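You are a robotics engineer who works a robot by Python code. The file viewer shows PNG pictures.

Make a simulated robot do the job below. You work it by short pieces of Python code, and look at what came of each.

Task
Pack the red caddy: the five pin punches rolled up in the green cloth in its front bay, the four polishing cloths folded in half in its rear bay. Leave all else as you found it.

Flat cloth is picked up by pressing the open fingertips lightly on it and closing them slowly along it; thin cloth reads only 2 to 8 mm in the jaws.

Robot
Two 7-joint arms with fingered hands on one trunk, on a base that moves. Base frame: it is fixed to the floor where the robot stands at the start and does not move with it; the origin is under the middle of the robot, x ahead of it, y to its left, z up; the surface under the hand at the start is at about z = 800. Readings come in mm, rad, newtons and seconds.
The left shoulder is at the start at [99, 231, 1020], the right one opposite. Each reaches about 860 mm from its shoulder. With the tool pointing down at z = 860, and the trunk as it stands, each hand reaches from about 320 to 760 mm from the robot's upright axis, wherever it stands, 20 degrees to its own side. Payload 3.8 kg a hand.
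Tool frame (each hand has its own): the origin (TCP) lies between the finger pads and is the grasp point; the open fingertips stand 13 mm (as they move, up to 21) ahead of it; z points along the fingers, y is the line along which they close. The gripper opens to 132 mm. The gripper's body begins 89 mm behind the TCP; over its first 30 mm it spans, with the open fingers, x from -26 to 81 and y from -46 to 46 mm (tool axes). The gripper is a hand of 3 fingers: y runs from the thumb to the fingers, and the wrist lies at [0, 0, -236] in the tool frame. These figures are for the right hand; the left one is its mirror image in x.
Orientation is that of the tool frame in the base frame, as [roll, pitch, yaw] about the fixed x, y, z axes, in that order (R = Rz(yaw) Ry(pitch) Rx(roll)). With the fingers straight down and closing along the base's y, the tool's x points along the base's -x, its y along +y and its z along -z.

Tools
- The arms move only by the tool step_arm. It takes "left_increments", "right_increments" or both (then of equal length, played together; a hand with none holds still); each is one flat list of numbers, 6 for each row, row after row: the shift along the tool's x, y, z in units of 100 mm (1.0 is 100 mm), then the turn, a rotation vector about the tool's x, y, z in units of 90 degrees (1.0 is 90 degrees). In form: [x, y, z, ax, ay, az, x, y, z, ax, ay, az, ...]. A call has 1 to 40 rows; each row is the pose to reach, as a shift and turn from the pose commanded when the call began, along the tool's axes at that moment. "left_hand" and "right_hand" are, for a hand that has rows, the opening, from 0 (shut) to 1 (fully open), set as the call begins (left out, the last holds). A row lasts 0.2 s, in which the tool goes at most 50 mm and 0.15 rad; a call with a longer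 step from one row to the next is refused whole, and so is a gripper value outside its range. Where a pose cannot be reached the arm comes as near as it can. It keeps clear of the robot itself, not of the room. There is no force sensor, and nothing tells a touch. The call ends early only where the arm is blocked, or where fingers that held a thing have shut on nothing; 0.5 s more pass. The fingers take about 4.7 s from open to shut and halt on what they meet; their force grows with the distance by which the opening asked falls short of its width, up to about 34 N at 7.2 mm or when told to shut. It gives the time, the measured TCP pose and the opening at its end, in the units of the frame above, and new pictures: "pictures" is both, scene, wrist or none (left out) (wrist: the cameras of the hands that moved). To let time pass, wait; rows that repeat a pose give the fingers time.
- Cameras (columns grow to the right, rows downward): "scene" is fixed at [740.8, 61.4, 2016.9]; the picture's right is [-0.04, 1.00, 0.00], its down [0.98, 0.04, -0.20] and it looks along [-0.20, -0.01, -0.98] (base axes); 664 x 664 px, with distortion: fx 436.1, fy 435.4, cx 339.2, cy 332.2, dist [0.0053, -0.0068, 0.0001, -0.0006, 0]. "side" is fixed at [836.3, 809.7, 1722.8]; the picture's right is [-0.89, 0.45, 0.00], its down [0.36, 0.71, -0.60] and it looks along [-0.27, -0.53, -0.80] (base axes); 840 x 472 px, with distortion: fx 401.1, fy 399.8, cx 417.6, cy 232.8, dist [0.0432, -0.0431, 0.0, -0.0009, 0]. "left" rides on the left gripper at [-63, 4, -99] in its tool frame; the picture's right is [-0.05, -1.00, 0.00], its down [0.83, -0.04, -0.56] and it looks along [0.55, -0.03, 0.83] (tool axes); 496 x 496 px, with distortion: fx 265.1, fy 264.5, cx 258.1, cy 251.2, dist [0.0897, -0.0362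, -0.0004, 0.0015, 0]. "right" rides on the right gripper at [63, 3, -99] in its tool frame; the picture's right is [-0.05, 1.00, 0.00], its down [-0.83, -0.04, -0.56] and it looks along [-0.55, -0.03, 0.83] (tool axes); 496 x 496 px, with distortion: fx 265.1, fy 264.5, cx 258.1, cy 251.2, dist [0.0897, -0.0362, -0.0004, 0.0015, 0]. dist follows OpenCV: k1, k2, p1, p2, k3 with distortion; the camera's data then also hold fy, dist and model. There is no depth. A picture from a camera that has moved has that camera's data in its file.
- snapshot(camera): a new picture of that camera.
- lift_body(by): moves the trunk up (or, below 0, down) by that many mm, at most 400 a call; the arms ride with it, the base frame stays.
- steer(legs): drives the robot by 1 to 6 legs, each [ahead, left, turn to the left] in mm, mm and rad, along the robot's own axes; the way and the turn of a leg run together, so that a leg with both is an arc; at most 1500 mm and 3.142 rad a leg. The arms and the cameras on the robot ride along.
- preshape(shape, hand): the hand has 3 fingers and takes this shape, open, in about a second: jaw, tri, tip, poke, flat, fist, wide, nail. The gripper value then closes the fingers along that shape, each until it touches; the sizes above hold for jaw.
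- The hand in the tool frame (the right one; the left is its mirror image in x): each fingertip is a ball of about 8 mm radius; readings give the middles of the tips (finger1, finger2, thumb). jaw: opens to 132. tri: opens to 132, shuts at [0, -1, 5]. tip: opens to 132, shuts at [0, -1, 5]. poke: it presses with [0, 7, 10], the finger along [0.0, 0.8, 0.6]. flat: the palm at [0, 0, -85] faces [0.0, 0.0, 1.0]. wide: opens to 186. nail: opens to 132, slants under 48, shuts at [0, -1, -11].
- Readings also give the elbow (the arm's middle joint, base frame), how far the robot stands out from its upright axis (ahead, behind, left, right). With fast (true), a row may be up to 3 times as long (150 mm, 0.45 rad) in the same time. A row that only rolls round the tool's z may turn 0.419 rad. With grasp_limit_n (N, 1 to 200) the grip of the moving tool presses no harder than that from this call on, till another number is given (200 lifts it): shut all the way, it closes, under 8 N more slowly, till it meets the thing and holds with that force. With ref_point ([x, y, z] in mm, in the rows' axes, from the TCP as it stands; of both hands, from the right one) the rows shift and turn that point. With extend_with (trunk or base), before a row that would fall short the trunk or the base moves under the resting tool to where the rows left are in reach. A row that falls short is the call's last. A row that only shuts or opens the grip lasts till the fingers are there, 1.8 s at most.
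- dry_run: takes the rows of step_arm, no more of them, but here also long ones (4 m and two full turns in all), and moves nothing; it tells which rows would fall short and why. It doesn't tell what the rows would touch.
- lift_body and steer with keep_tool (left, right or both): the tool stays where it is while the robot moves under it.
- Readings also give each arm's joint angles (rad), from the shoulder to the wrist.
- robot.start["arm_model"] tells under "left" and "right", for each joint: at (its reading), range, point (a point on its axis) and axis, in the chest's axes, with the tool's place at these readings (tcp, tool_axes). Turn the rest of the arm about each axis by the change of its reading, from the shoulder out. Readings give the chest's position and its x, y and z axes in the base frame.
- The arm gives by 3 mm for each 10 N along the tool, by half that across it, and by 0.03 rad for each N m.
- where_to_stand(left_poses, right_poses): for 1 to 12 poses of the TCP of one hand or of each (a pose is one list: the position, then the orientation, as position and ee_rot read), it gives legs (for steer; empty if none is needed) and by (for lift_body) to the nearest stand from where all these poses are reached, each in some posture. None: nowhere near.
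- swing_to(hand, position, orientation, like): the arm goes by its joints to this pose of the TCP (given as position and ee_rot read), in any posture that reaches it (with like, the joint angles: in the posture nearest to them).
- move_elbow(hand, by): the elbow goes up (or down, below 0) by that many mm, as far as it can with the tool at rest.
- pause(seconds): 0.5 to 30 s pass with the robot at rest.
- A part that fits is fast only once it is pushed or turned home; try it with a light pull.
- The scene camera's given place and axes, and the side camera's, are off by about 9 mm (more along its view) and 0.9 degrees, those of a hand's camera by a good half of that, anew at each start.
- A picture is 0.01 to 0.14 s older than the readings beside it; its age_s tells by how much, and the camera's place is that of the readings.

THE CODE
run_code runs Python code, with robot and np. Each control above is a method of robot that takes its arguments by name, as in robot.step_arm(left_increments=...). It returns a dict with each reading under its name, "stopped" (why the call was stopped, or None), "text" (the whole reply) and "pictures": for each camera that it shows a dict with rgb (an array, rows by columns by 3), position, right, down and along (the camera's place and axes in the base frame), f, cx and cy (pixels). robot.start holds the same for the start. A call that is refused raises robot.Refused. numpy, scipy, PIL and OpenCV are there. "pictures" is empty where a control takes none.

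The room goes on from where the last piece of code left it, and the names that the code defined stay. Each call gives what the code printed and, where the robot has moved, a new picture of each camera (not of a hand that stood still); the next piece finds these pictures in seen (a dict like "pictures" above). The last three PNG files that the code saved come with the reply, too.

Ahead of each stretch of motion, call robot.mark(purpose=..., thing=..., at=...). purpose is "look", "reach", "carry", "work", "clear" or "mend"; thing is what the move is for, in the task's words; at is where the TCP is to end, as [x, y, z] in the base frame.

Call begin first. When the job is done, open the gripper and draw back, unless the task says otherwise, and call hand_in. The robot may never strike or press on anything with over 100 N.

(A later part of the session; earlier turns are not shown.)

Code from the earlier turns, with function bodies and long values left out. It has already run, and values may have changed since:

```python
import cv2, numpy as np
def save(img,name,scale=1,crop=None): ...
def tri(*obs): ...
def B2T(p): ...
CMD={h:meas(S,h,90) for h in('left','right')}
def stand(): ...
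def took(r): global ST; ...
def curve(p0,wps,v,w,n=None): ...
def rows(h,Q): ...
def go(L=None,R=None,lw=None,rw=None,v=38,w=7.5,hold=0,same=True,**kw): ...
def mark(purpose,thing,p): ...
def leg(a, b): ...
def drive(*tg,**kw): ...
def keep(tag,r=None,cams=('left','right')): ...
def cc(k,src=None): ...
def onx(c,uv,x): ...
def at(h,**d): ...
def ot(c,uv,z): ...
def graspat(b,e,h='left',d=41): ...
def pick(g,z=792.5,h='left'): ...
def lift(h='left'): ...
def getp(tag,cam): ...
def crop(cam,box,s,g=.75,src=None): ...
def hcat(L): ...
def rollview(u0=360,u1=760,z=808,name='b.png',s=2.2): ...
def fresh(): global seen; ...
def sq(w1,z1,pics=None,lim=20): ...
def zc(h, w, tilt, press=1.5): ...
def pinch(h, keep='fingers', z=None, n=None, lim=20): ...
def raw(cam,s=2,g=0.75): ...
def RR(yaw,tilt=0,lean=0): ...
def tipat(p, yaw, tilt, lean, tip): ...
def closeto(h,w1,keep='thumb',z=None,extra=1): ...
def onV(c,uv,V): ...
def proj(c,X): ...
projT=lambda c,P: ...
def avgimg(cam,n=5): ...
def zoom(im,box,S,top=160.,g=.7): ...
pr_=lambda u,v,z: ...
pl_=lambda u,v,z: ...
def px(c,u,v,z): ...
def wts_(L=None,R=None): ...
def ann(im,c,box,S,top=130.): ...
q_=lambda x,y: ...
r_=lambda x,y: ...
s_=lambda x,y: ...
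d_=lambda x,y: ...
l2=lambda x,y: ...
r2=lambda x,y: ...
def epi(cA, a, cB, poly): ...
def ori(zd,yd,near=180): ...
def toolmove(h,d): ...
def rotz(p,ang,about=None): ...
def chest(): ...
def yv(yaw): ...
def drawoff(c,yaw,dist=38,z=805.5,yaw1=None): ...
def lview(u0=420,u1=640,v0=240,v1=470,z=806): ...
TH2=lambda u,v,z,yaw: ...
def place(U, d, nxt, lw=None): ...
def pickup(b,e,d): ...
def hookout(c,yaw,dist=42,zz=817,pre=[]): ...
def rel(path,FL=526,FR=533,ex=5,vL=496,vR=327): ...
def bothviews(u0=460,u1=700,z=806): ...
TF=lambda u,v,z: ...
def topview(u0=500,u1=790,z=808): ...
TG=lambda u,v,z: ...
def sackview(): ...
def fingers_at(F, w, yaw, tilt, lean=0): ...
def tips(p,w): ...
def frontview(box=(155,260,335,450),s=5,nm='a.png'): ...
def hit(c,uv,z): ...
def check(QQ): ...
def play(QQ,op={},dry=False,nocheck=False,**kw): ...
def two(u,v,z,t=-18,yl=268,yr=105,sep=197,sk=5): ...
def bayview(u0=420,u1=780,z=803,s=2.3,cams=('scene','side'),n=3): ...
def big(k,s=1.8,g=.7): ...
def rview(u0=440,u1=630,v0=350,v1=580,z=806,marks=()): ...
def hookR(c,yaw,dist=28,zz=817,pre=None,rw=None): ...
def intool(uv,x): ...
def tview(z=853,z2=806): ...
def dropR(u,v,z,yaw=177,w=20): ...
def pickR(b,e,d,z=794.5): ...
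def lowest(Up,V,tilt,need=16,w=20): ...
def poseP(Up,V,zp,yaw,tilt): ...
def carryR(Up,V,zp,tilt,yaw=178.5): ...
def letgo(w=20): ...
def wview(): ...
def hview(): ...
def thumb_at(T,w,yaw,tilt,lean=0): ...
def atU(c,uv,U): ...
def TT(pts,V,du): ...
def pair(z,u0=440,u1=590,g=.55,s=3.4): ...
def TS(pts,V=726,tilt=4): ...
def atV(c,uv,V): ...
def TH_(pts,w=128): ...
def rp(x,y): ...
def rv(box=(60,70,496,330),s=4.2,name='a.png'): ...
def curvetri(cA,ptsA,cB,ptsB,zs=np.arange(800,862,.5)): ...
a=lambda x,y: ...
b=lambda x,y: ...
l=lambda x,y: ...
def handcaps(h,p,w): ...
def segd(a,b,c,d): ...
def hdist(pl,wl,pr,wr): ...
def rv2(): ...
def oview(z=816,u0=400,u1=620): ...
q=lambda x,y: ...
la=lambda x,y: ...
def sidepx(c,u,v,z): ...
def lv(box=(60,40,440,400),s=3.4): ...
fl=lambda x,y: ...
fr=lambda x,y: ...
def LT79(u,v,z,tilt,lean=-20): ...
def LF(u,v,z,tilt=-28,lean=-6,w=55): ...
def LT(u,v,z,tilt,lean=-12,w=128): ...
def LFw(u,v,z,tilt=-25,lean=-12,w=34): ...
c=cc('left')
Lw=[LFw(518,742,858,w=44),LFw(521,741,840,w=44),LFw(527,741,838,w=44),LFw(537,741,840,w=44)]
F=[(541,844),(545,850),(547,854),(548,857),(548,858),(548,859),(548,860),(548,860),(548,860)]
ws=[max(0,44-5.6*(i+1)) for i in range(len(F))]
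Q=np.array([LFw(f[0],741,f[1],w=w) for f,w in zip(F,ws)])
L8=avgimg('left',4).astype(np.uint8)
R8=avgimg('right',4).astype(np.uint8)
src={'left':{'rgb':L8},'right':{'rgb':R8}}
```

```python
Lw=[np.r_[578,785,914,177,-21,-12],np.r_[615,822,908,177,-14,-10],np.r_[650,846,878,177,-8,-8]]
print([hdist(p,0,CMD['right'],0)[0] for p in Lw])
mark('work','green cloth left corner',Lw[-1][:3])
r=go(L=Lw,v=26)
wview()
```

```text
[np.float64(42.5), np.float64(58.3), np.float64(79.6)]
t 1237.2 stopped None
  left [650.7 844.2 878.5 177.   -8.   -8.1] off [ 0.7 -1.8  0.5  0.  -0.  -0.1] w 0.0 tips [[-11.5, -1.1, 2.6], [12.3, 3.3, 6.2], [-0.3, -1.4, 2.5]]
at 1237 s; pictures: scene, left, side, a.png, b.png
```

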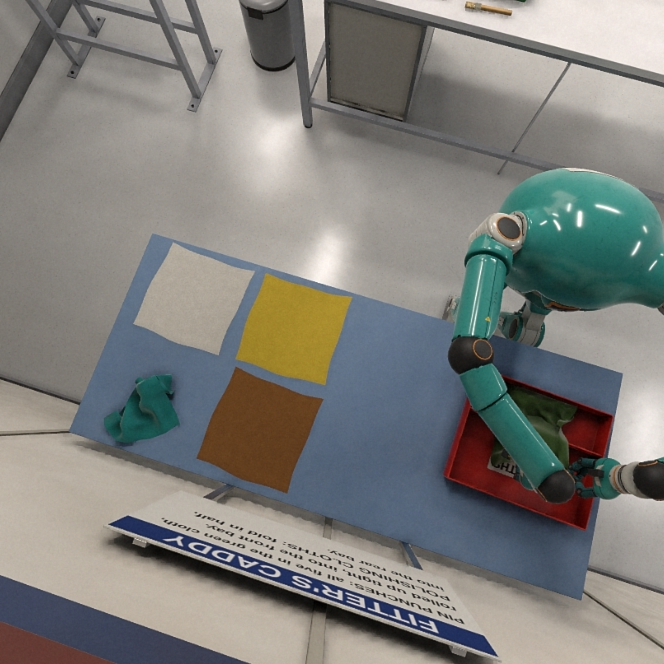

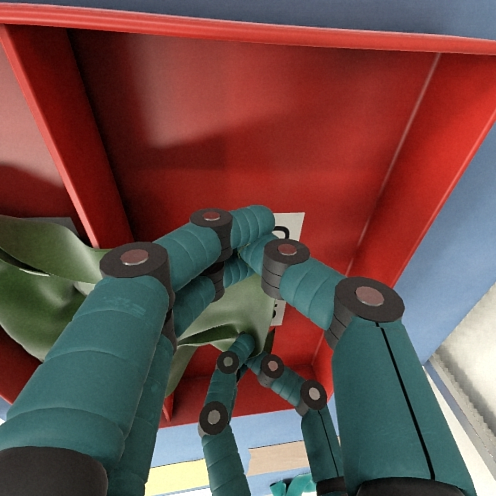

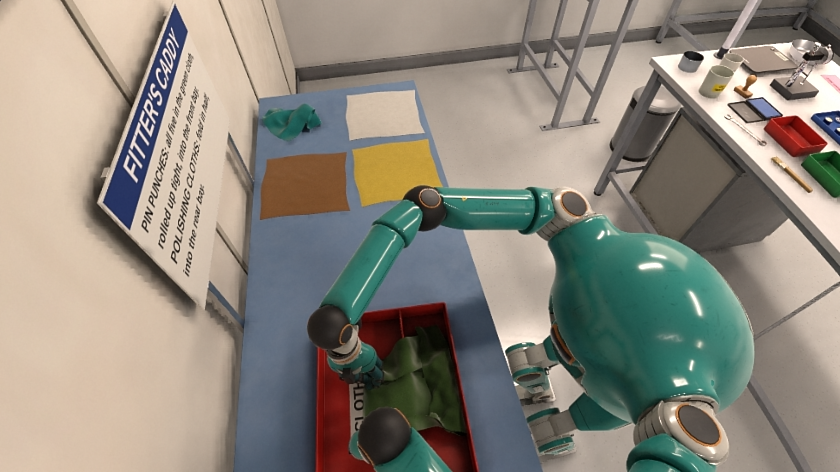

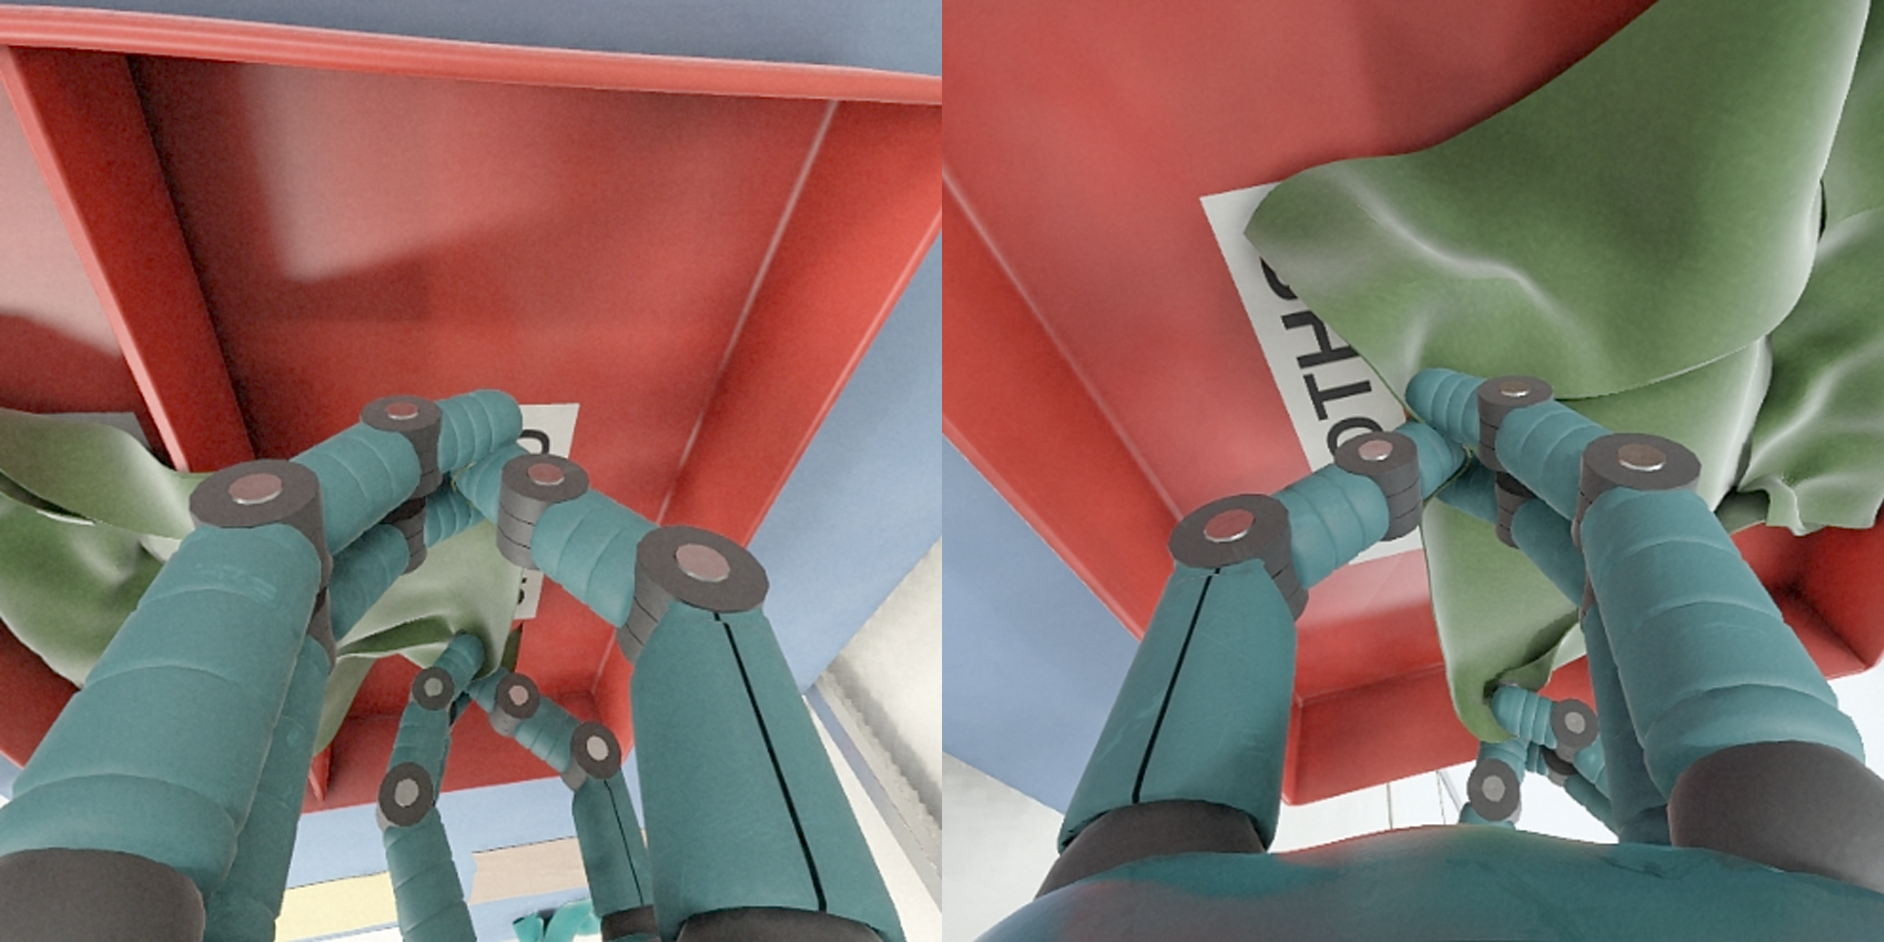

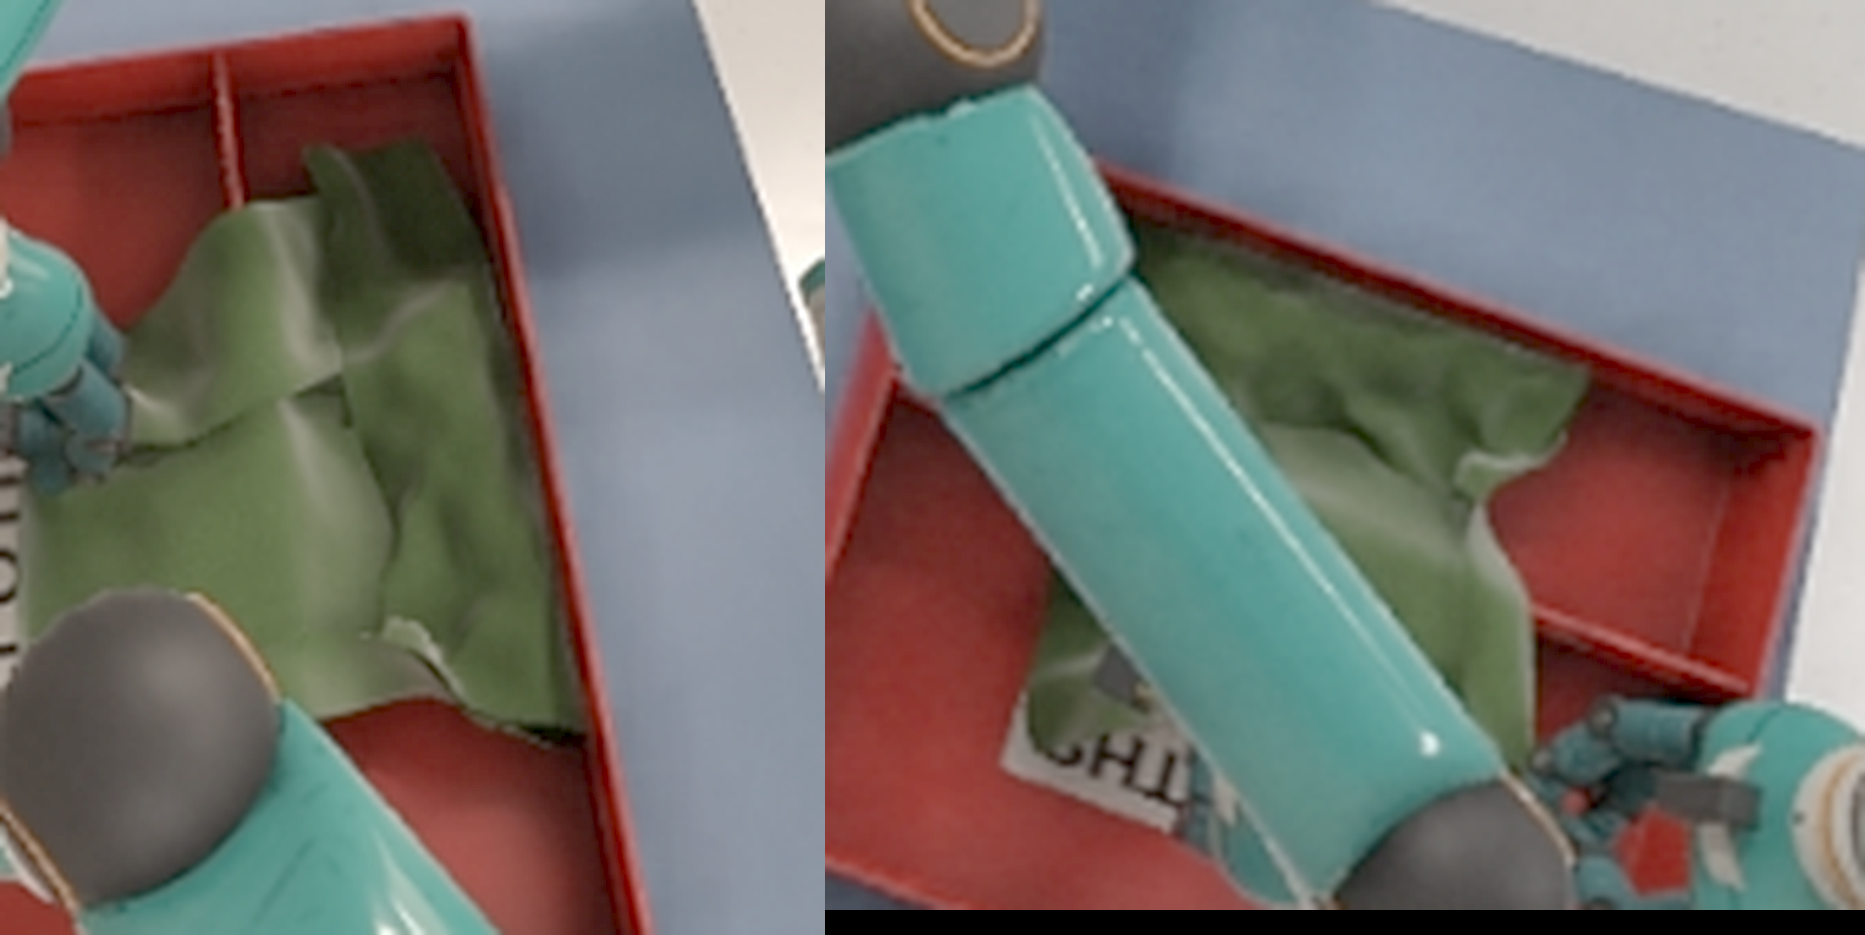

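```python
X,res=tri((cc('right'),(159.5,122)),(cc('scene'),(493,464.5))); print(B2T(X),res)
R8=avgimg('right',4).astype(np.uint8); L8=avgimg('left',4).astype(np.uint8); src={'left':{'rgb':L8},'right':{'rgb':R8}}
save(hcat([crop('left',(150,250,310,410),5.5,g=.55,src=src),crop('right',(140,40,340,280),3.66,g=.55,src=src)]),'a.png')
oview(830,440,720)
```

```text
[685.88446433 671.51144561 819.7       ] [0.7 0.7]
at 1237 s; pictures: a.png, b.png
```

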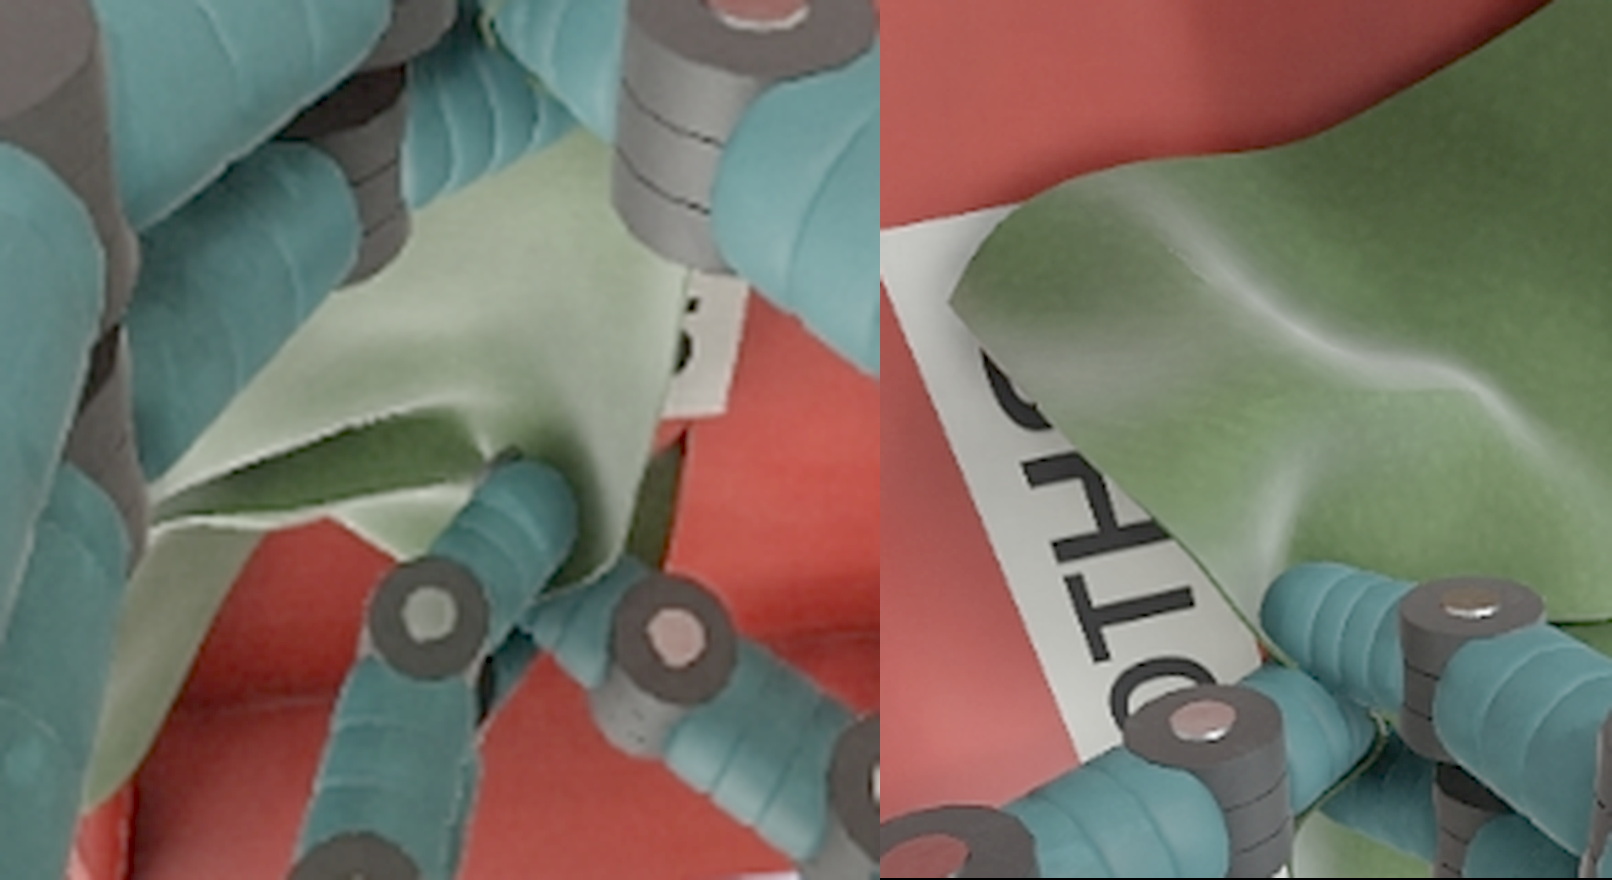

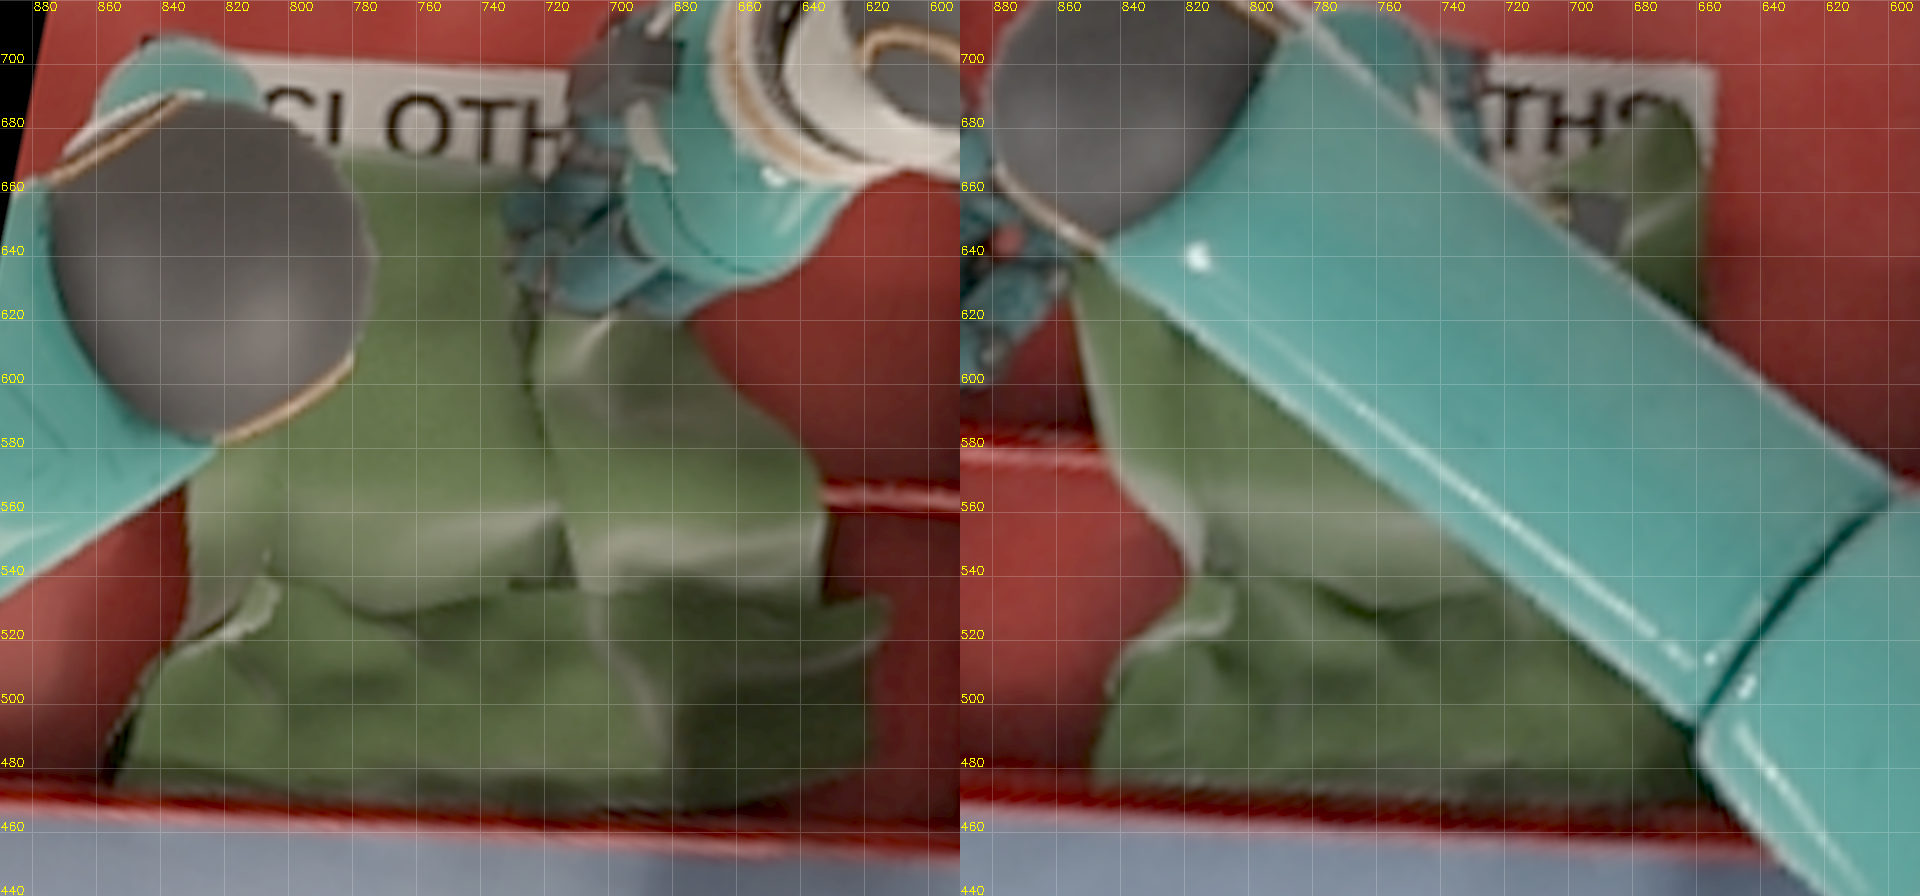

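```python
mark('mend','green cloth outer flap',(657,742,818))
r=go(L=[np.r_[655,852,868,177,-7,-8],np.r_[660,868,850,177,-6,-8]],R=[np.r_[656,726,838,172,6,4],np.r_[655,742,820,174,4,3]],v=18)
wview()
```

```text
t 1238.8 stopped None
  left [660.4 866.4 850.8 176.9  -6.   -8. ] off [ 0.4 -1.6  0.8 -0.1 -0.  -0. ] w 0.0 tips [[-11.5, -1.1, 2.6], [12.3, 3.3, 6.2], [-0.3, -1.4, 2.5]]
  right [656.3 741.4 822.1 174.1   3.8   3.1] off [ 1.3 -0.6  2.1  0.1 -0.2  0.1] w 0.0 tips [[11.5, -0.2, 4.8], [-12.3, 4.5, 4.3], [0.0, -1.0, 2.2]]
at 1239 s; pictures: scene, right, left, side, a.png, b.png
```

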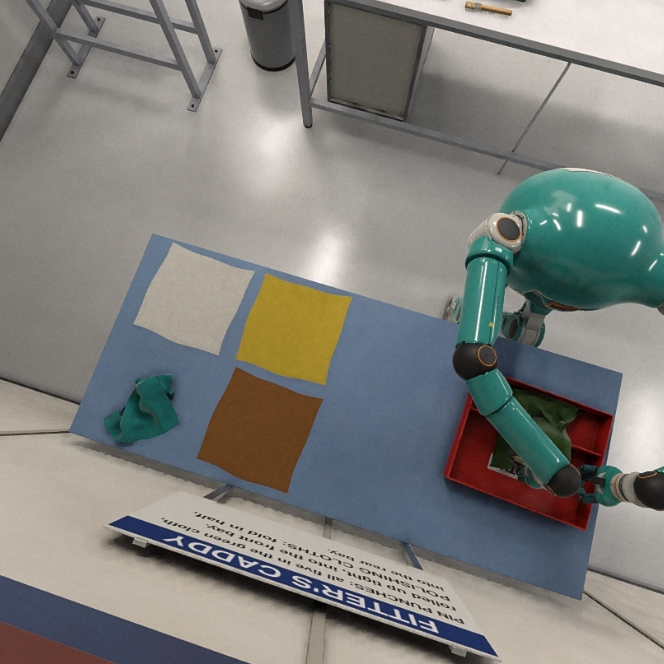

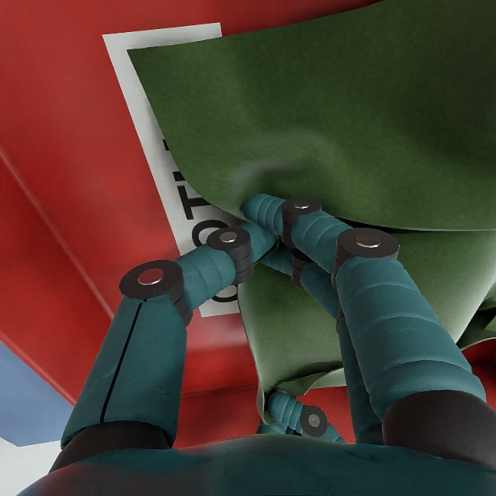

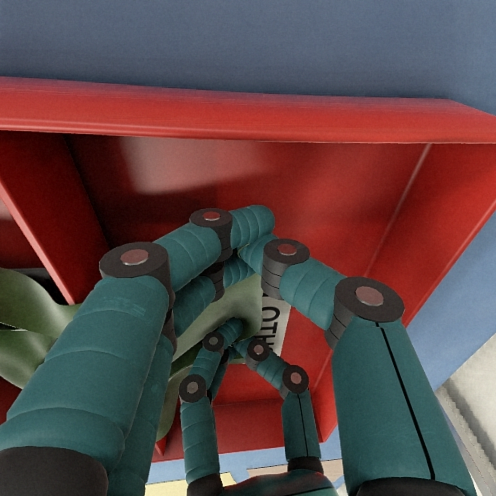

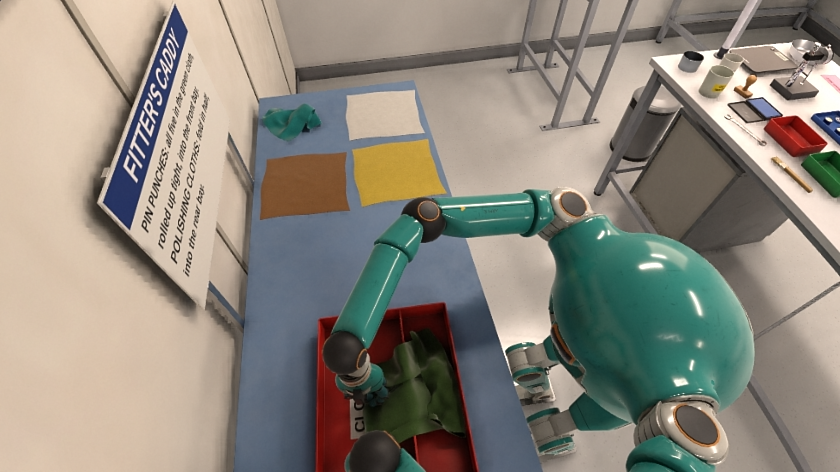

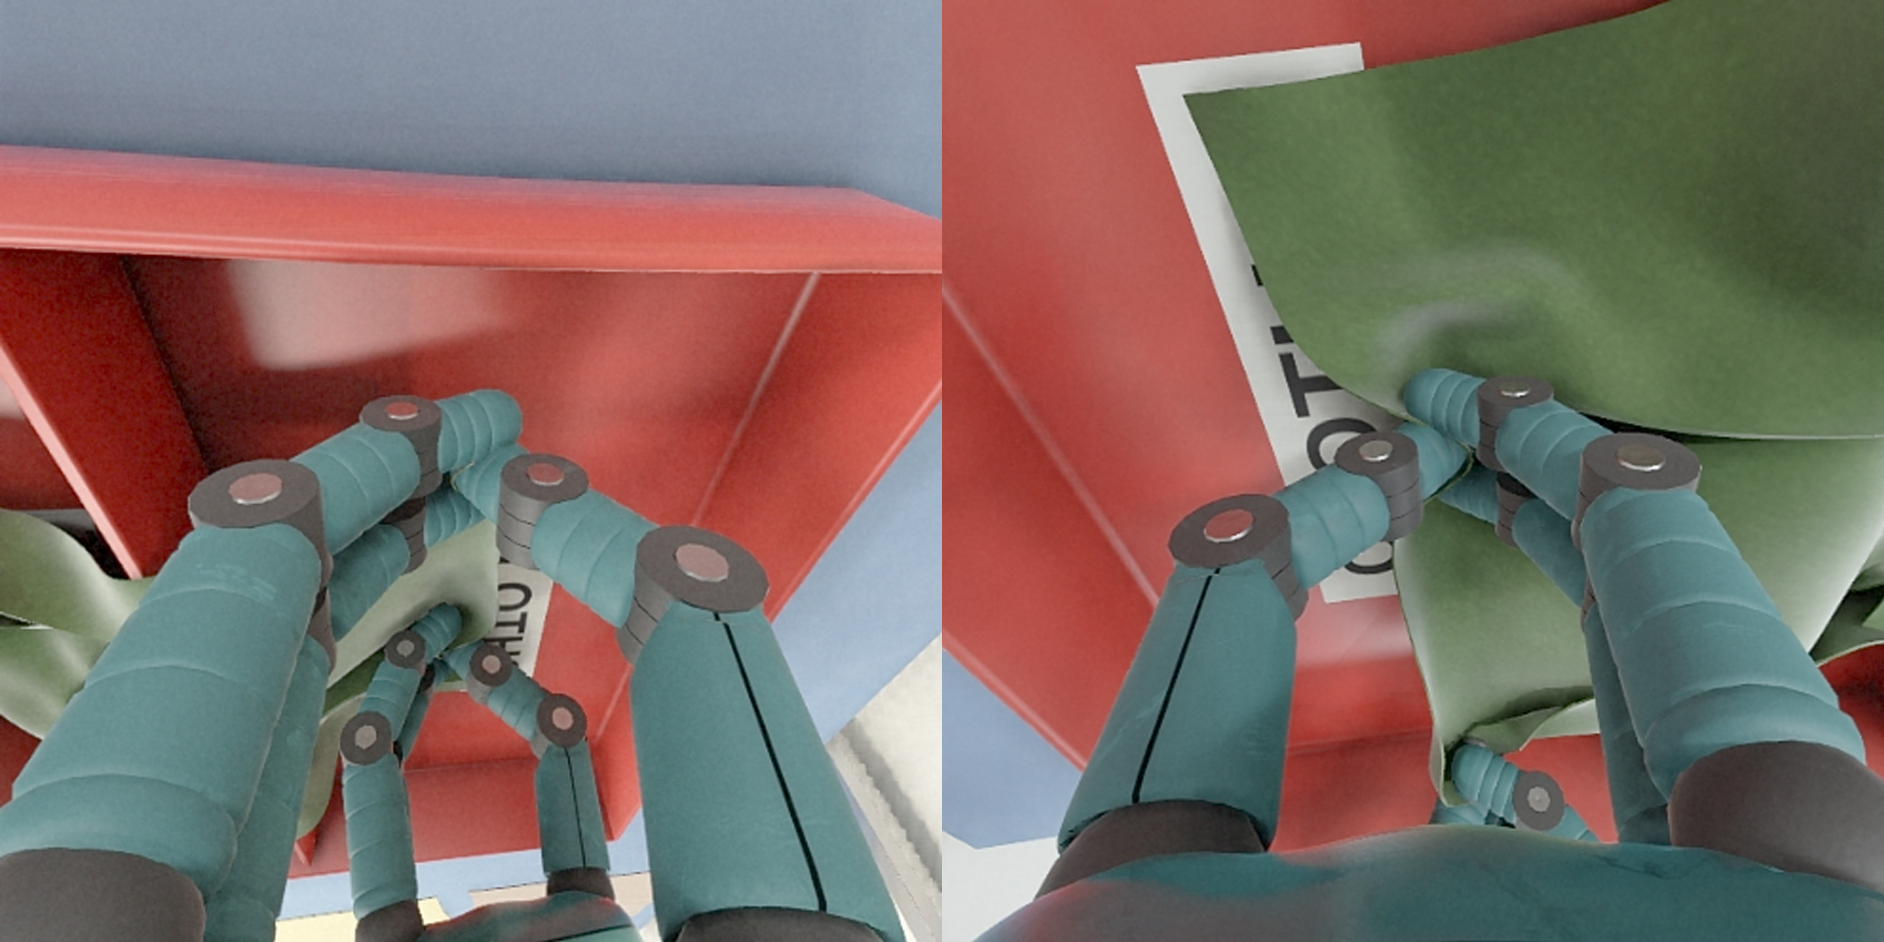

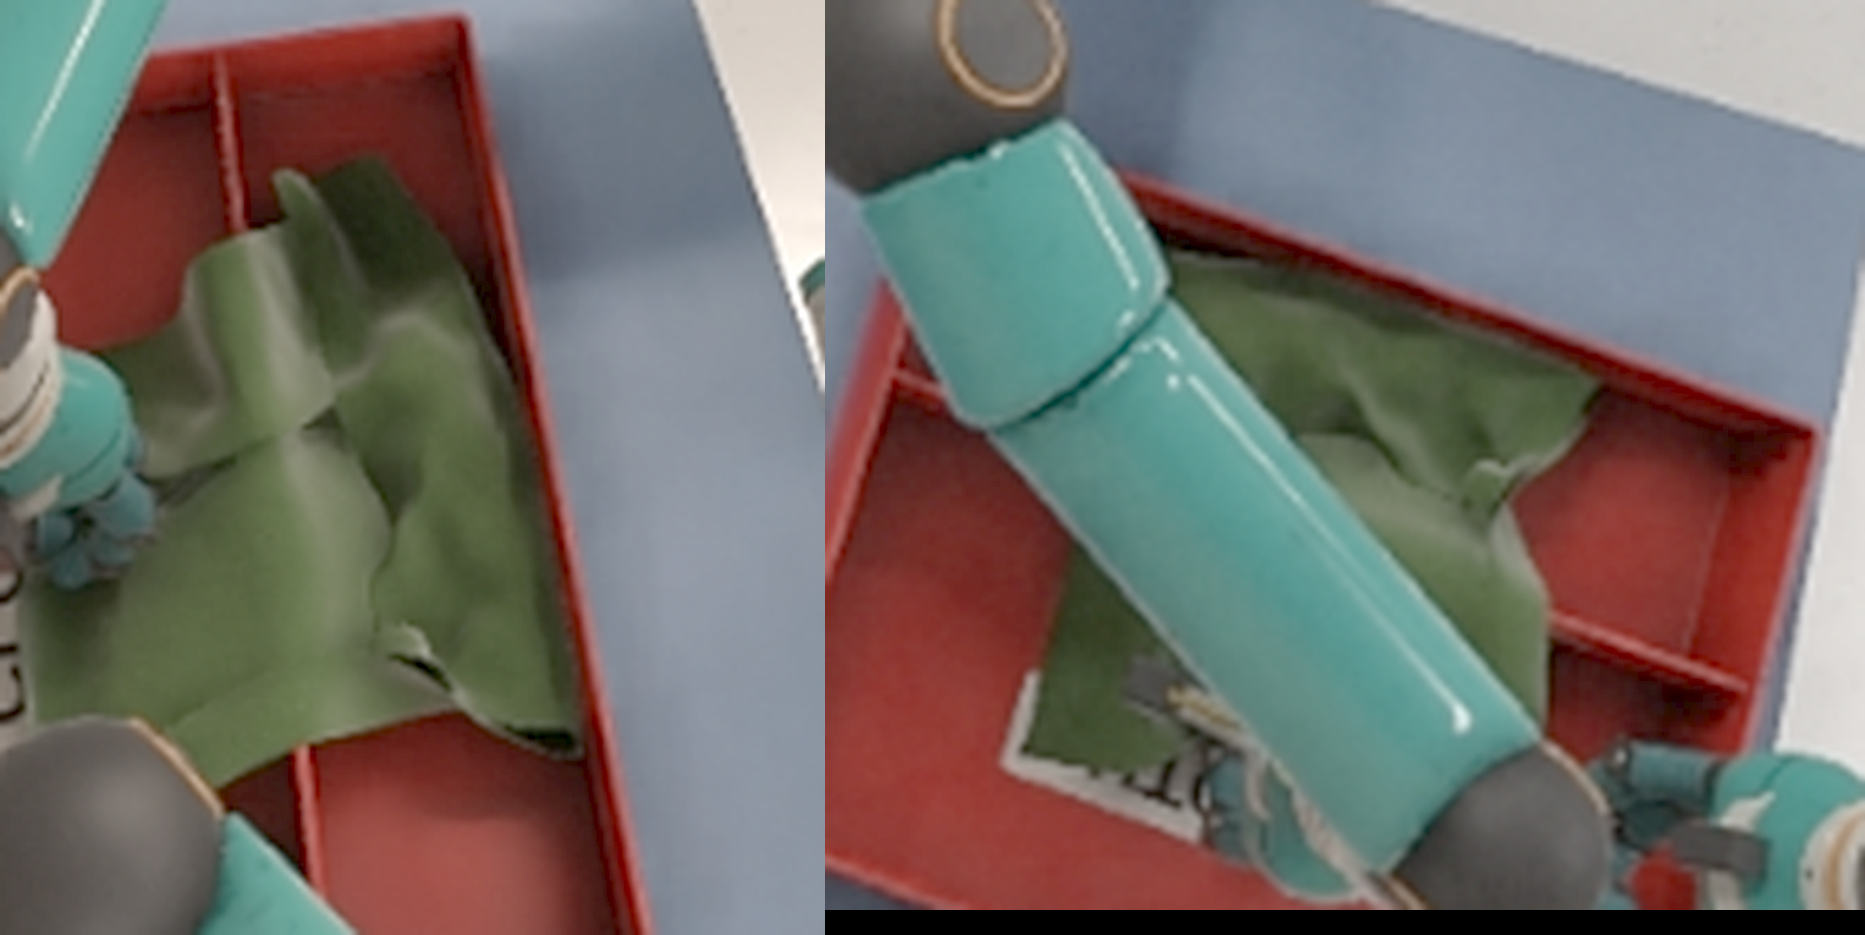

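```python
c=cc('right')
cr=ot(c,rp(1184,95),803); e1=ot(c,rp(1363,69),803); e2=ot(c,rp(1270,290),803)
print(cr,e1,e2, ot(cc('scene'),(460+(1022-825)/6.5,350+752/6.5),803))
d=(e1-cr)[:2]; d/=np.linalg.norm(d); print(d,np.degrees(np.arctan2(d[1],d[0])))
```

```text
[690.2 668.9 803. ] [657.3 669.9 803. ] [687.1 703.8 803. ] [691.2 671.7 803. ]
[-0.99953839  0.03038111] 178.25902295507169
at 1239 s; pictures: none, as the robot has not moved
```

```python
Pc=thumb_at((677,679,820),26,177,0,0); Pc[2]=823; print(Pc)
mark('mend','green cloth right corner',Pc[:3])
Q=np.vstack([[at('right'),at('right',dz=1),at('right',dz=3)],curve(at('right',dz=3),[np.r_[654,738,842,175,3,2],np.r_[654,708,848,177,1,0],np.r_[656,683,838,177,0,0],Pc],20,5)])
r=play({'right':Q},{'right':26})
wview()
```

```text
[656.02877977 680.09905508 823.         177.           0.           0.        ]
t 1241.8 stopped None
  right [657.2 679.4 822.4 176.8  -0.    0.3] off [ 1.2 -0.7 -0.6 -0.2 -0.   0.3] w 27.0 tips [[11.8, 20.7, 5.1], [-12.1, 20.2, 5.2], [-0.2, -21.9, 3.7]]
at 1242 s; pictures: scene, right, side, a.png, b.png
```

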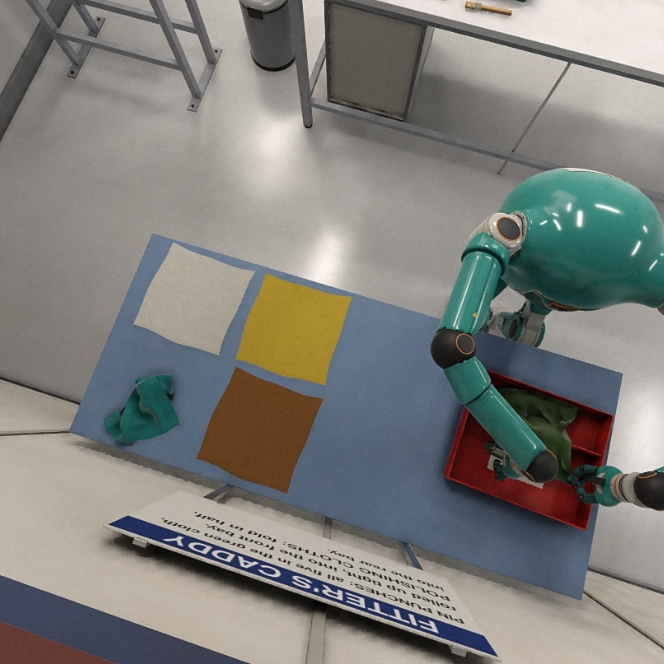

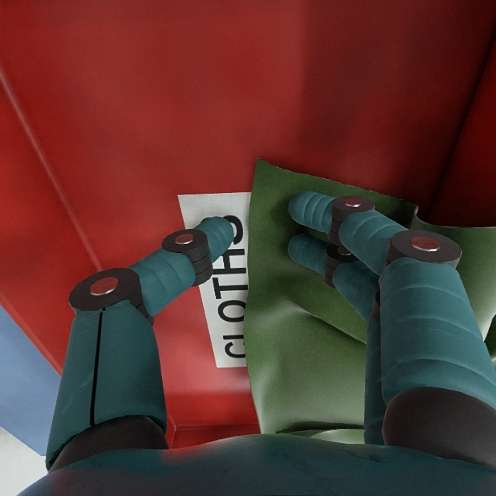

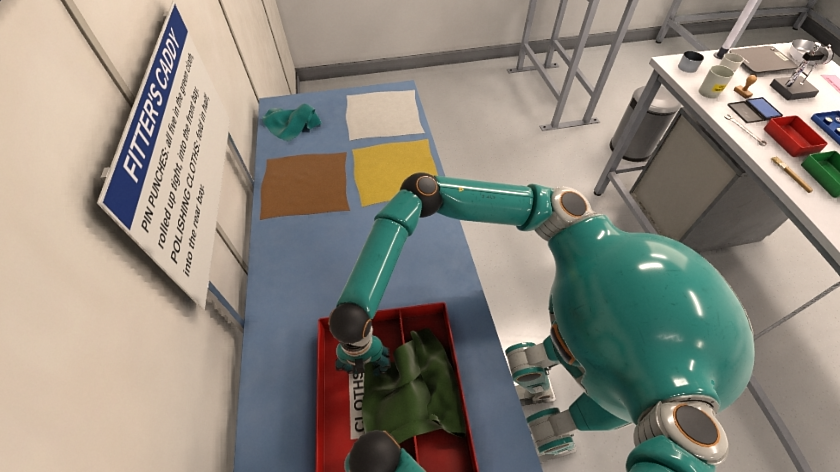

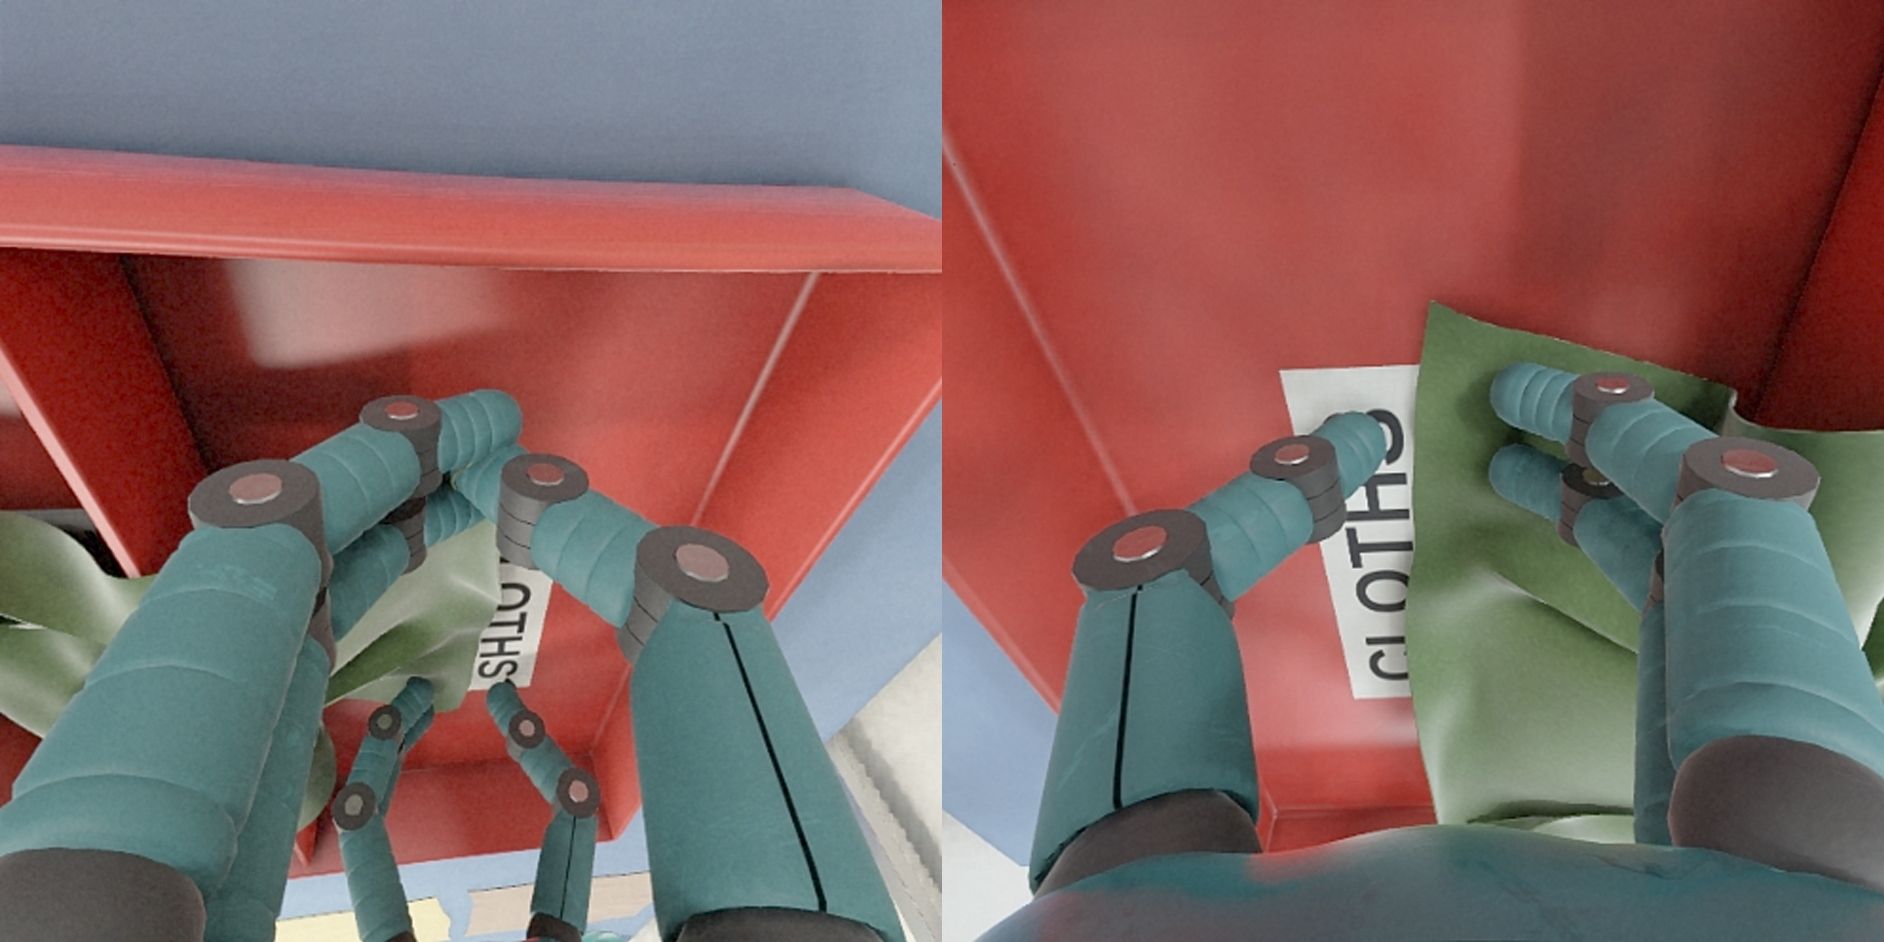

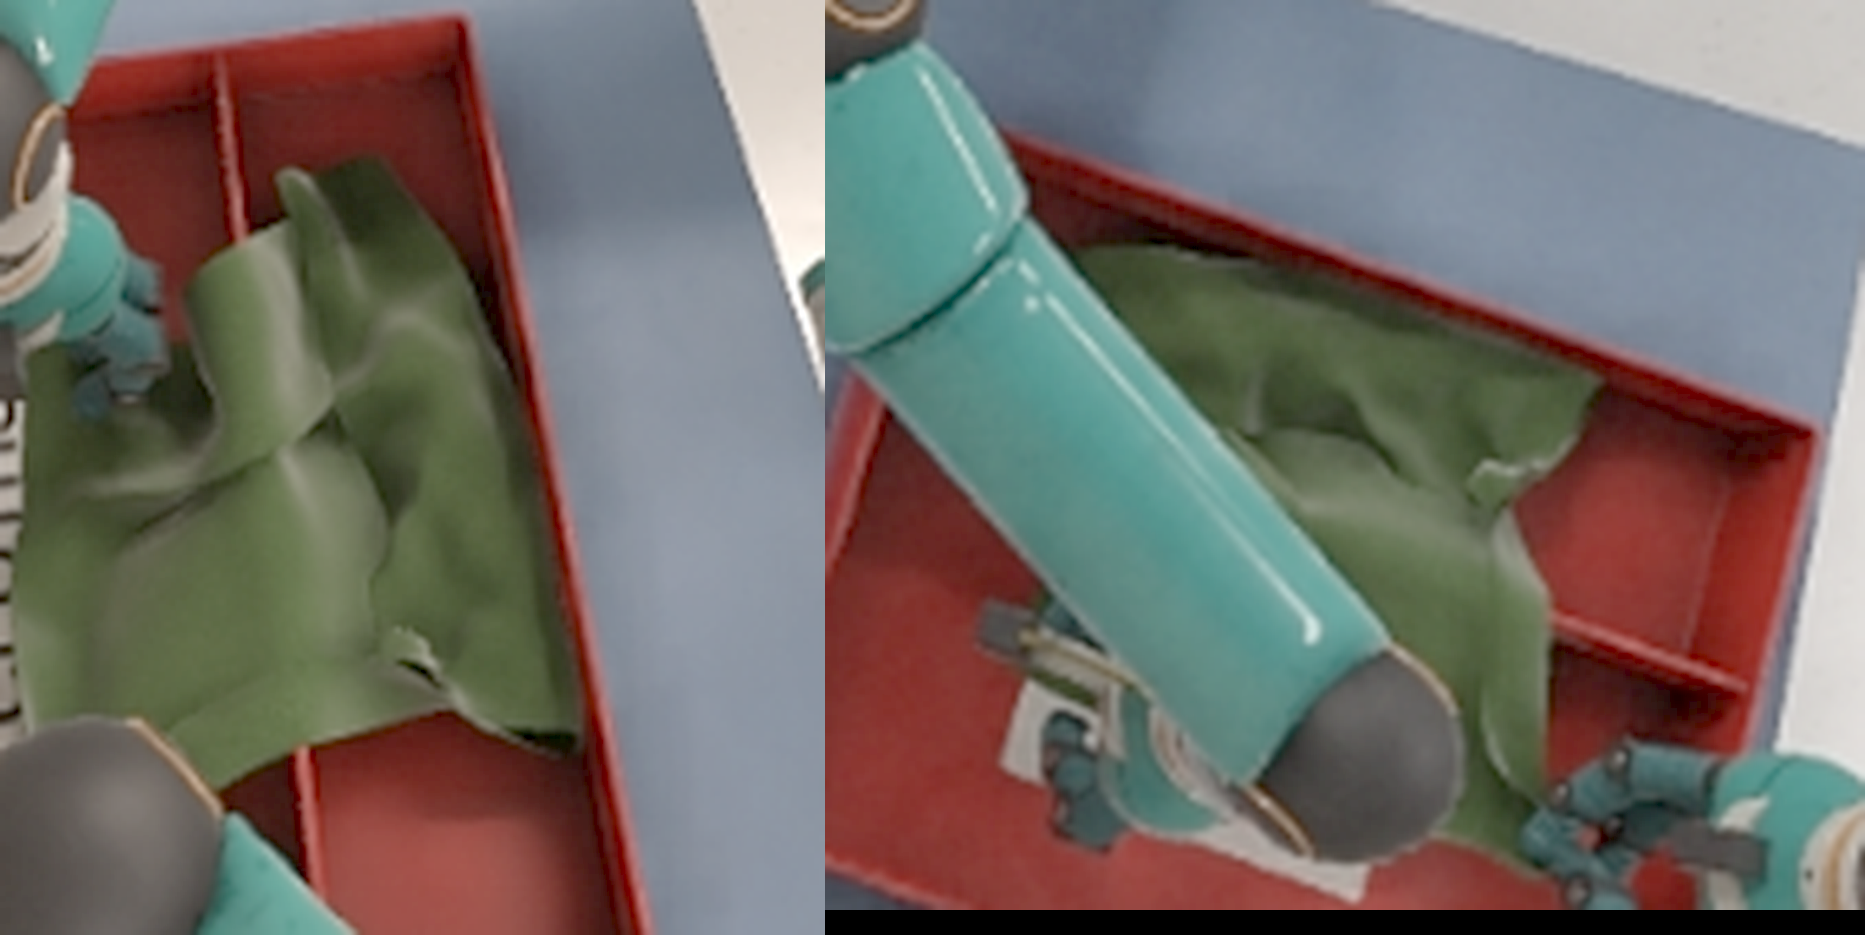

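```python
c=cc('right')
cr=ot(c,rp(1432,300),803); e1=ot(c,rp(1728,386),803); e2=ot(c,rp(1412,520),803)
print(cr,e1,e2, ot(c,rp(1490,575),810), ot(c,rp(1735,425),830))
Pc=thumb_at((cr[0]-12,cr[1]+12,820),26,128,0,0); Pc[2]=822; print(Pc,tips(Pc,26))
r=go(R=[np.r_[650,678,830,160,0,0],np.r_[642,675,828,138,0,0],Pc],v=20,w=10,dry=True)
```

```text
[654.9 649.5 803. ] [581.1 680.1 803. ] [668.3 716.  803. ] [645.3 735.5 810. ] [592.9 675.8 830. ]
[629.97110902 678.04822583 822.         128.           0.           0.        ] (array([617.04221804, 694.59645165, 817.        ]), array([642.9, 661.5, 818. ]))
10 rows: every row is in reach
right fingertips at the last pose, as now bent (base frame): [[771.0, 497.0, 817.0], [793.0, 506.0, 817.0], [799.0, 461.0, 817.0]]
at 1242 s; pictures: scene, side
```

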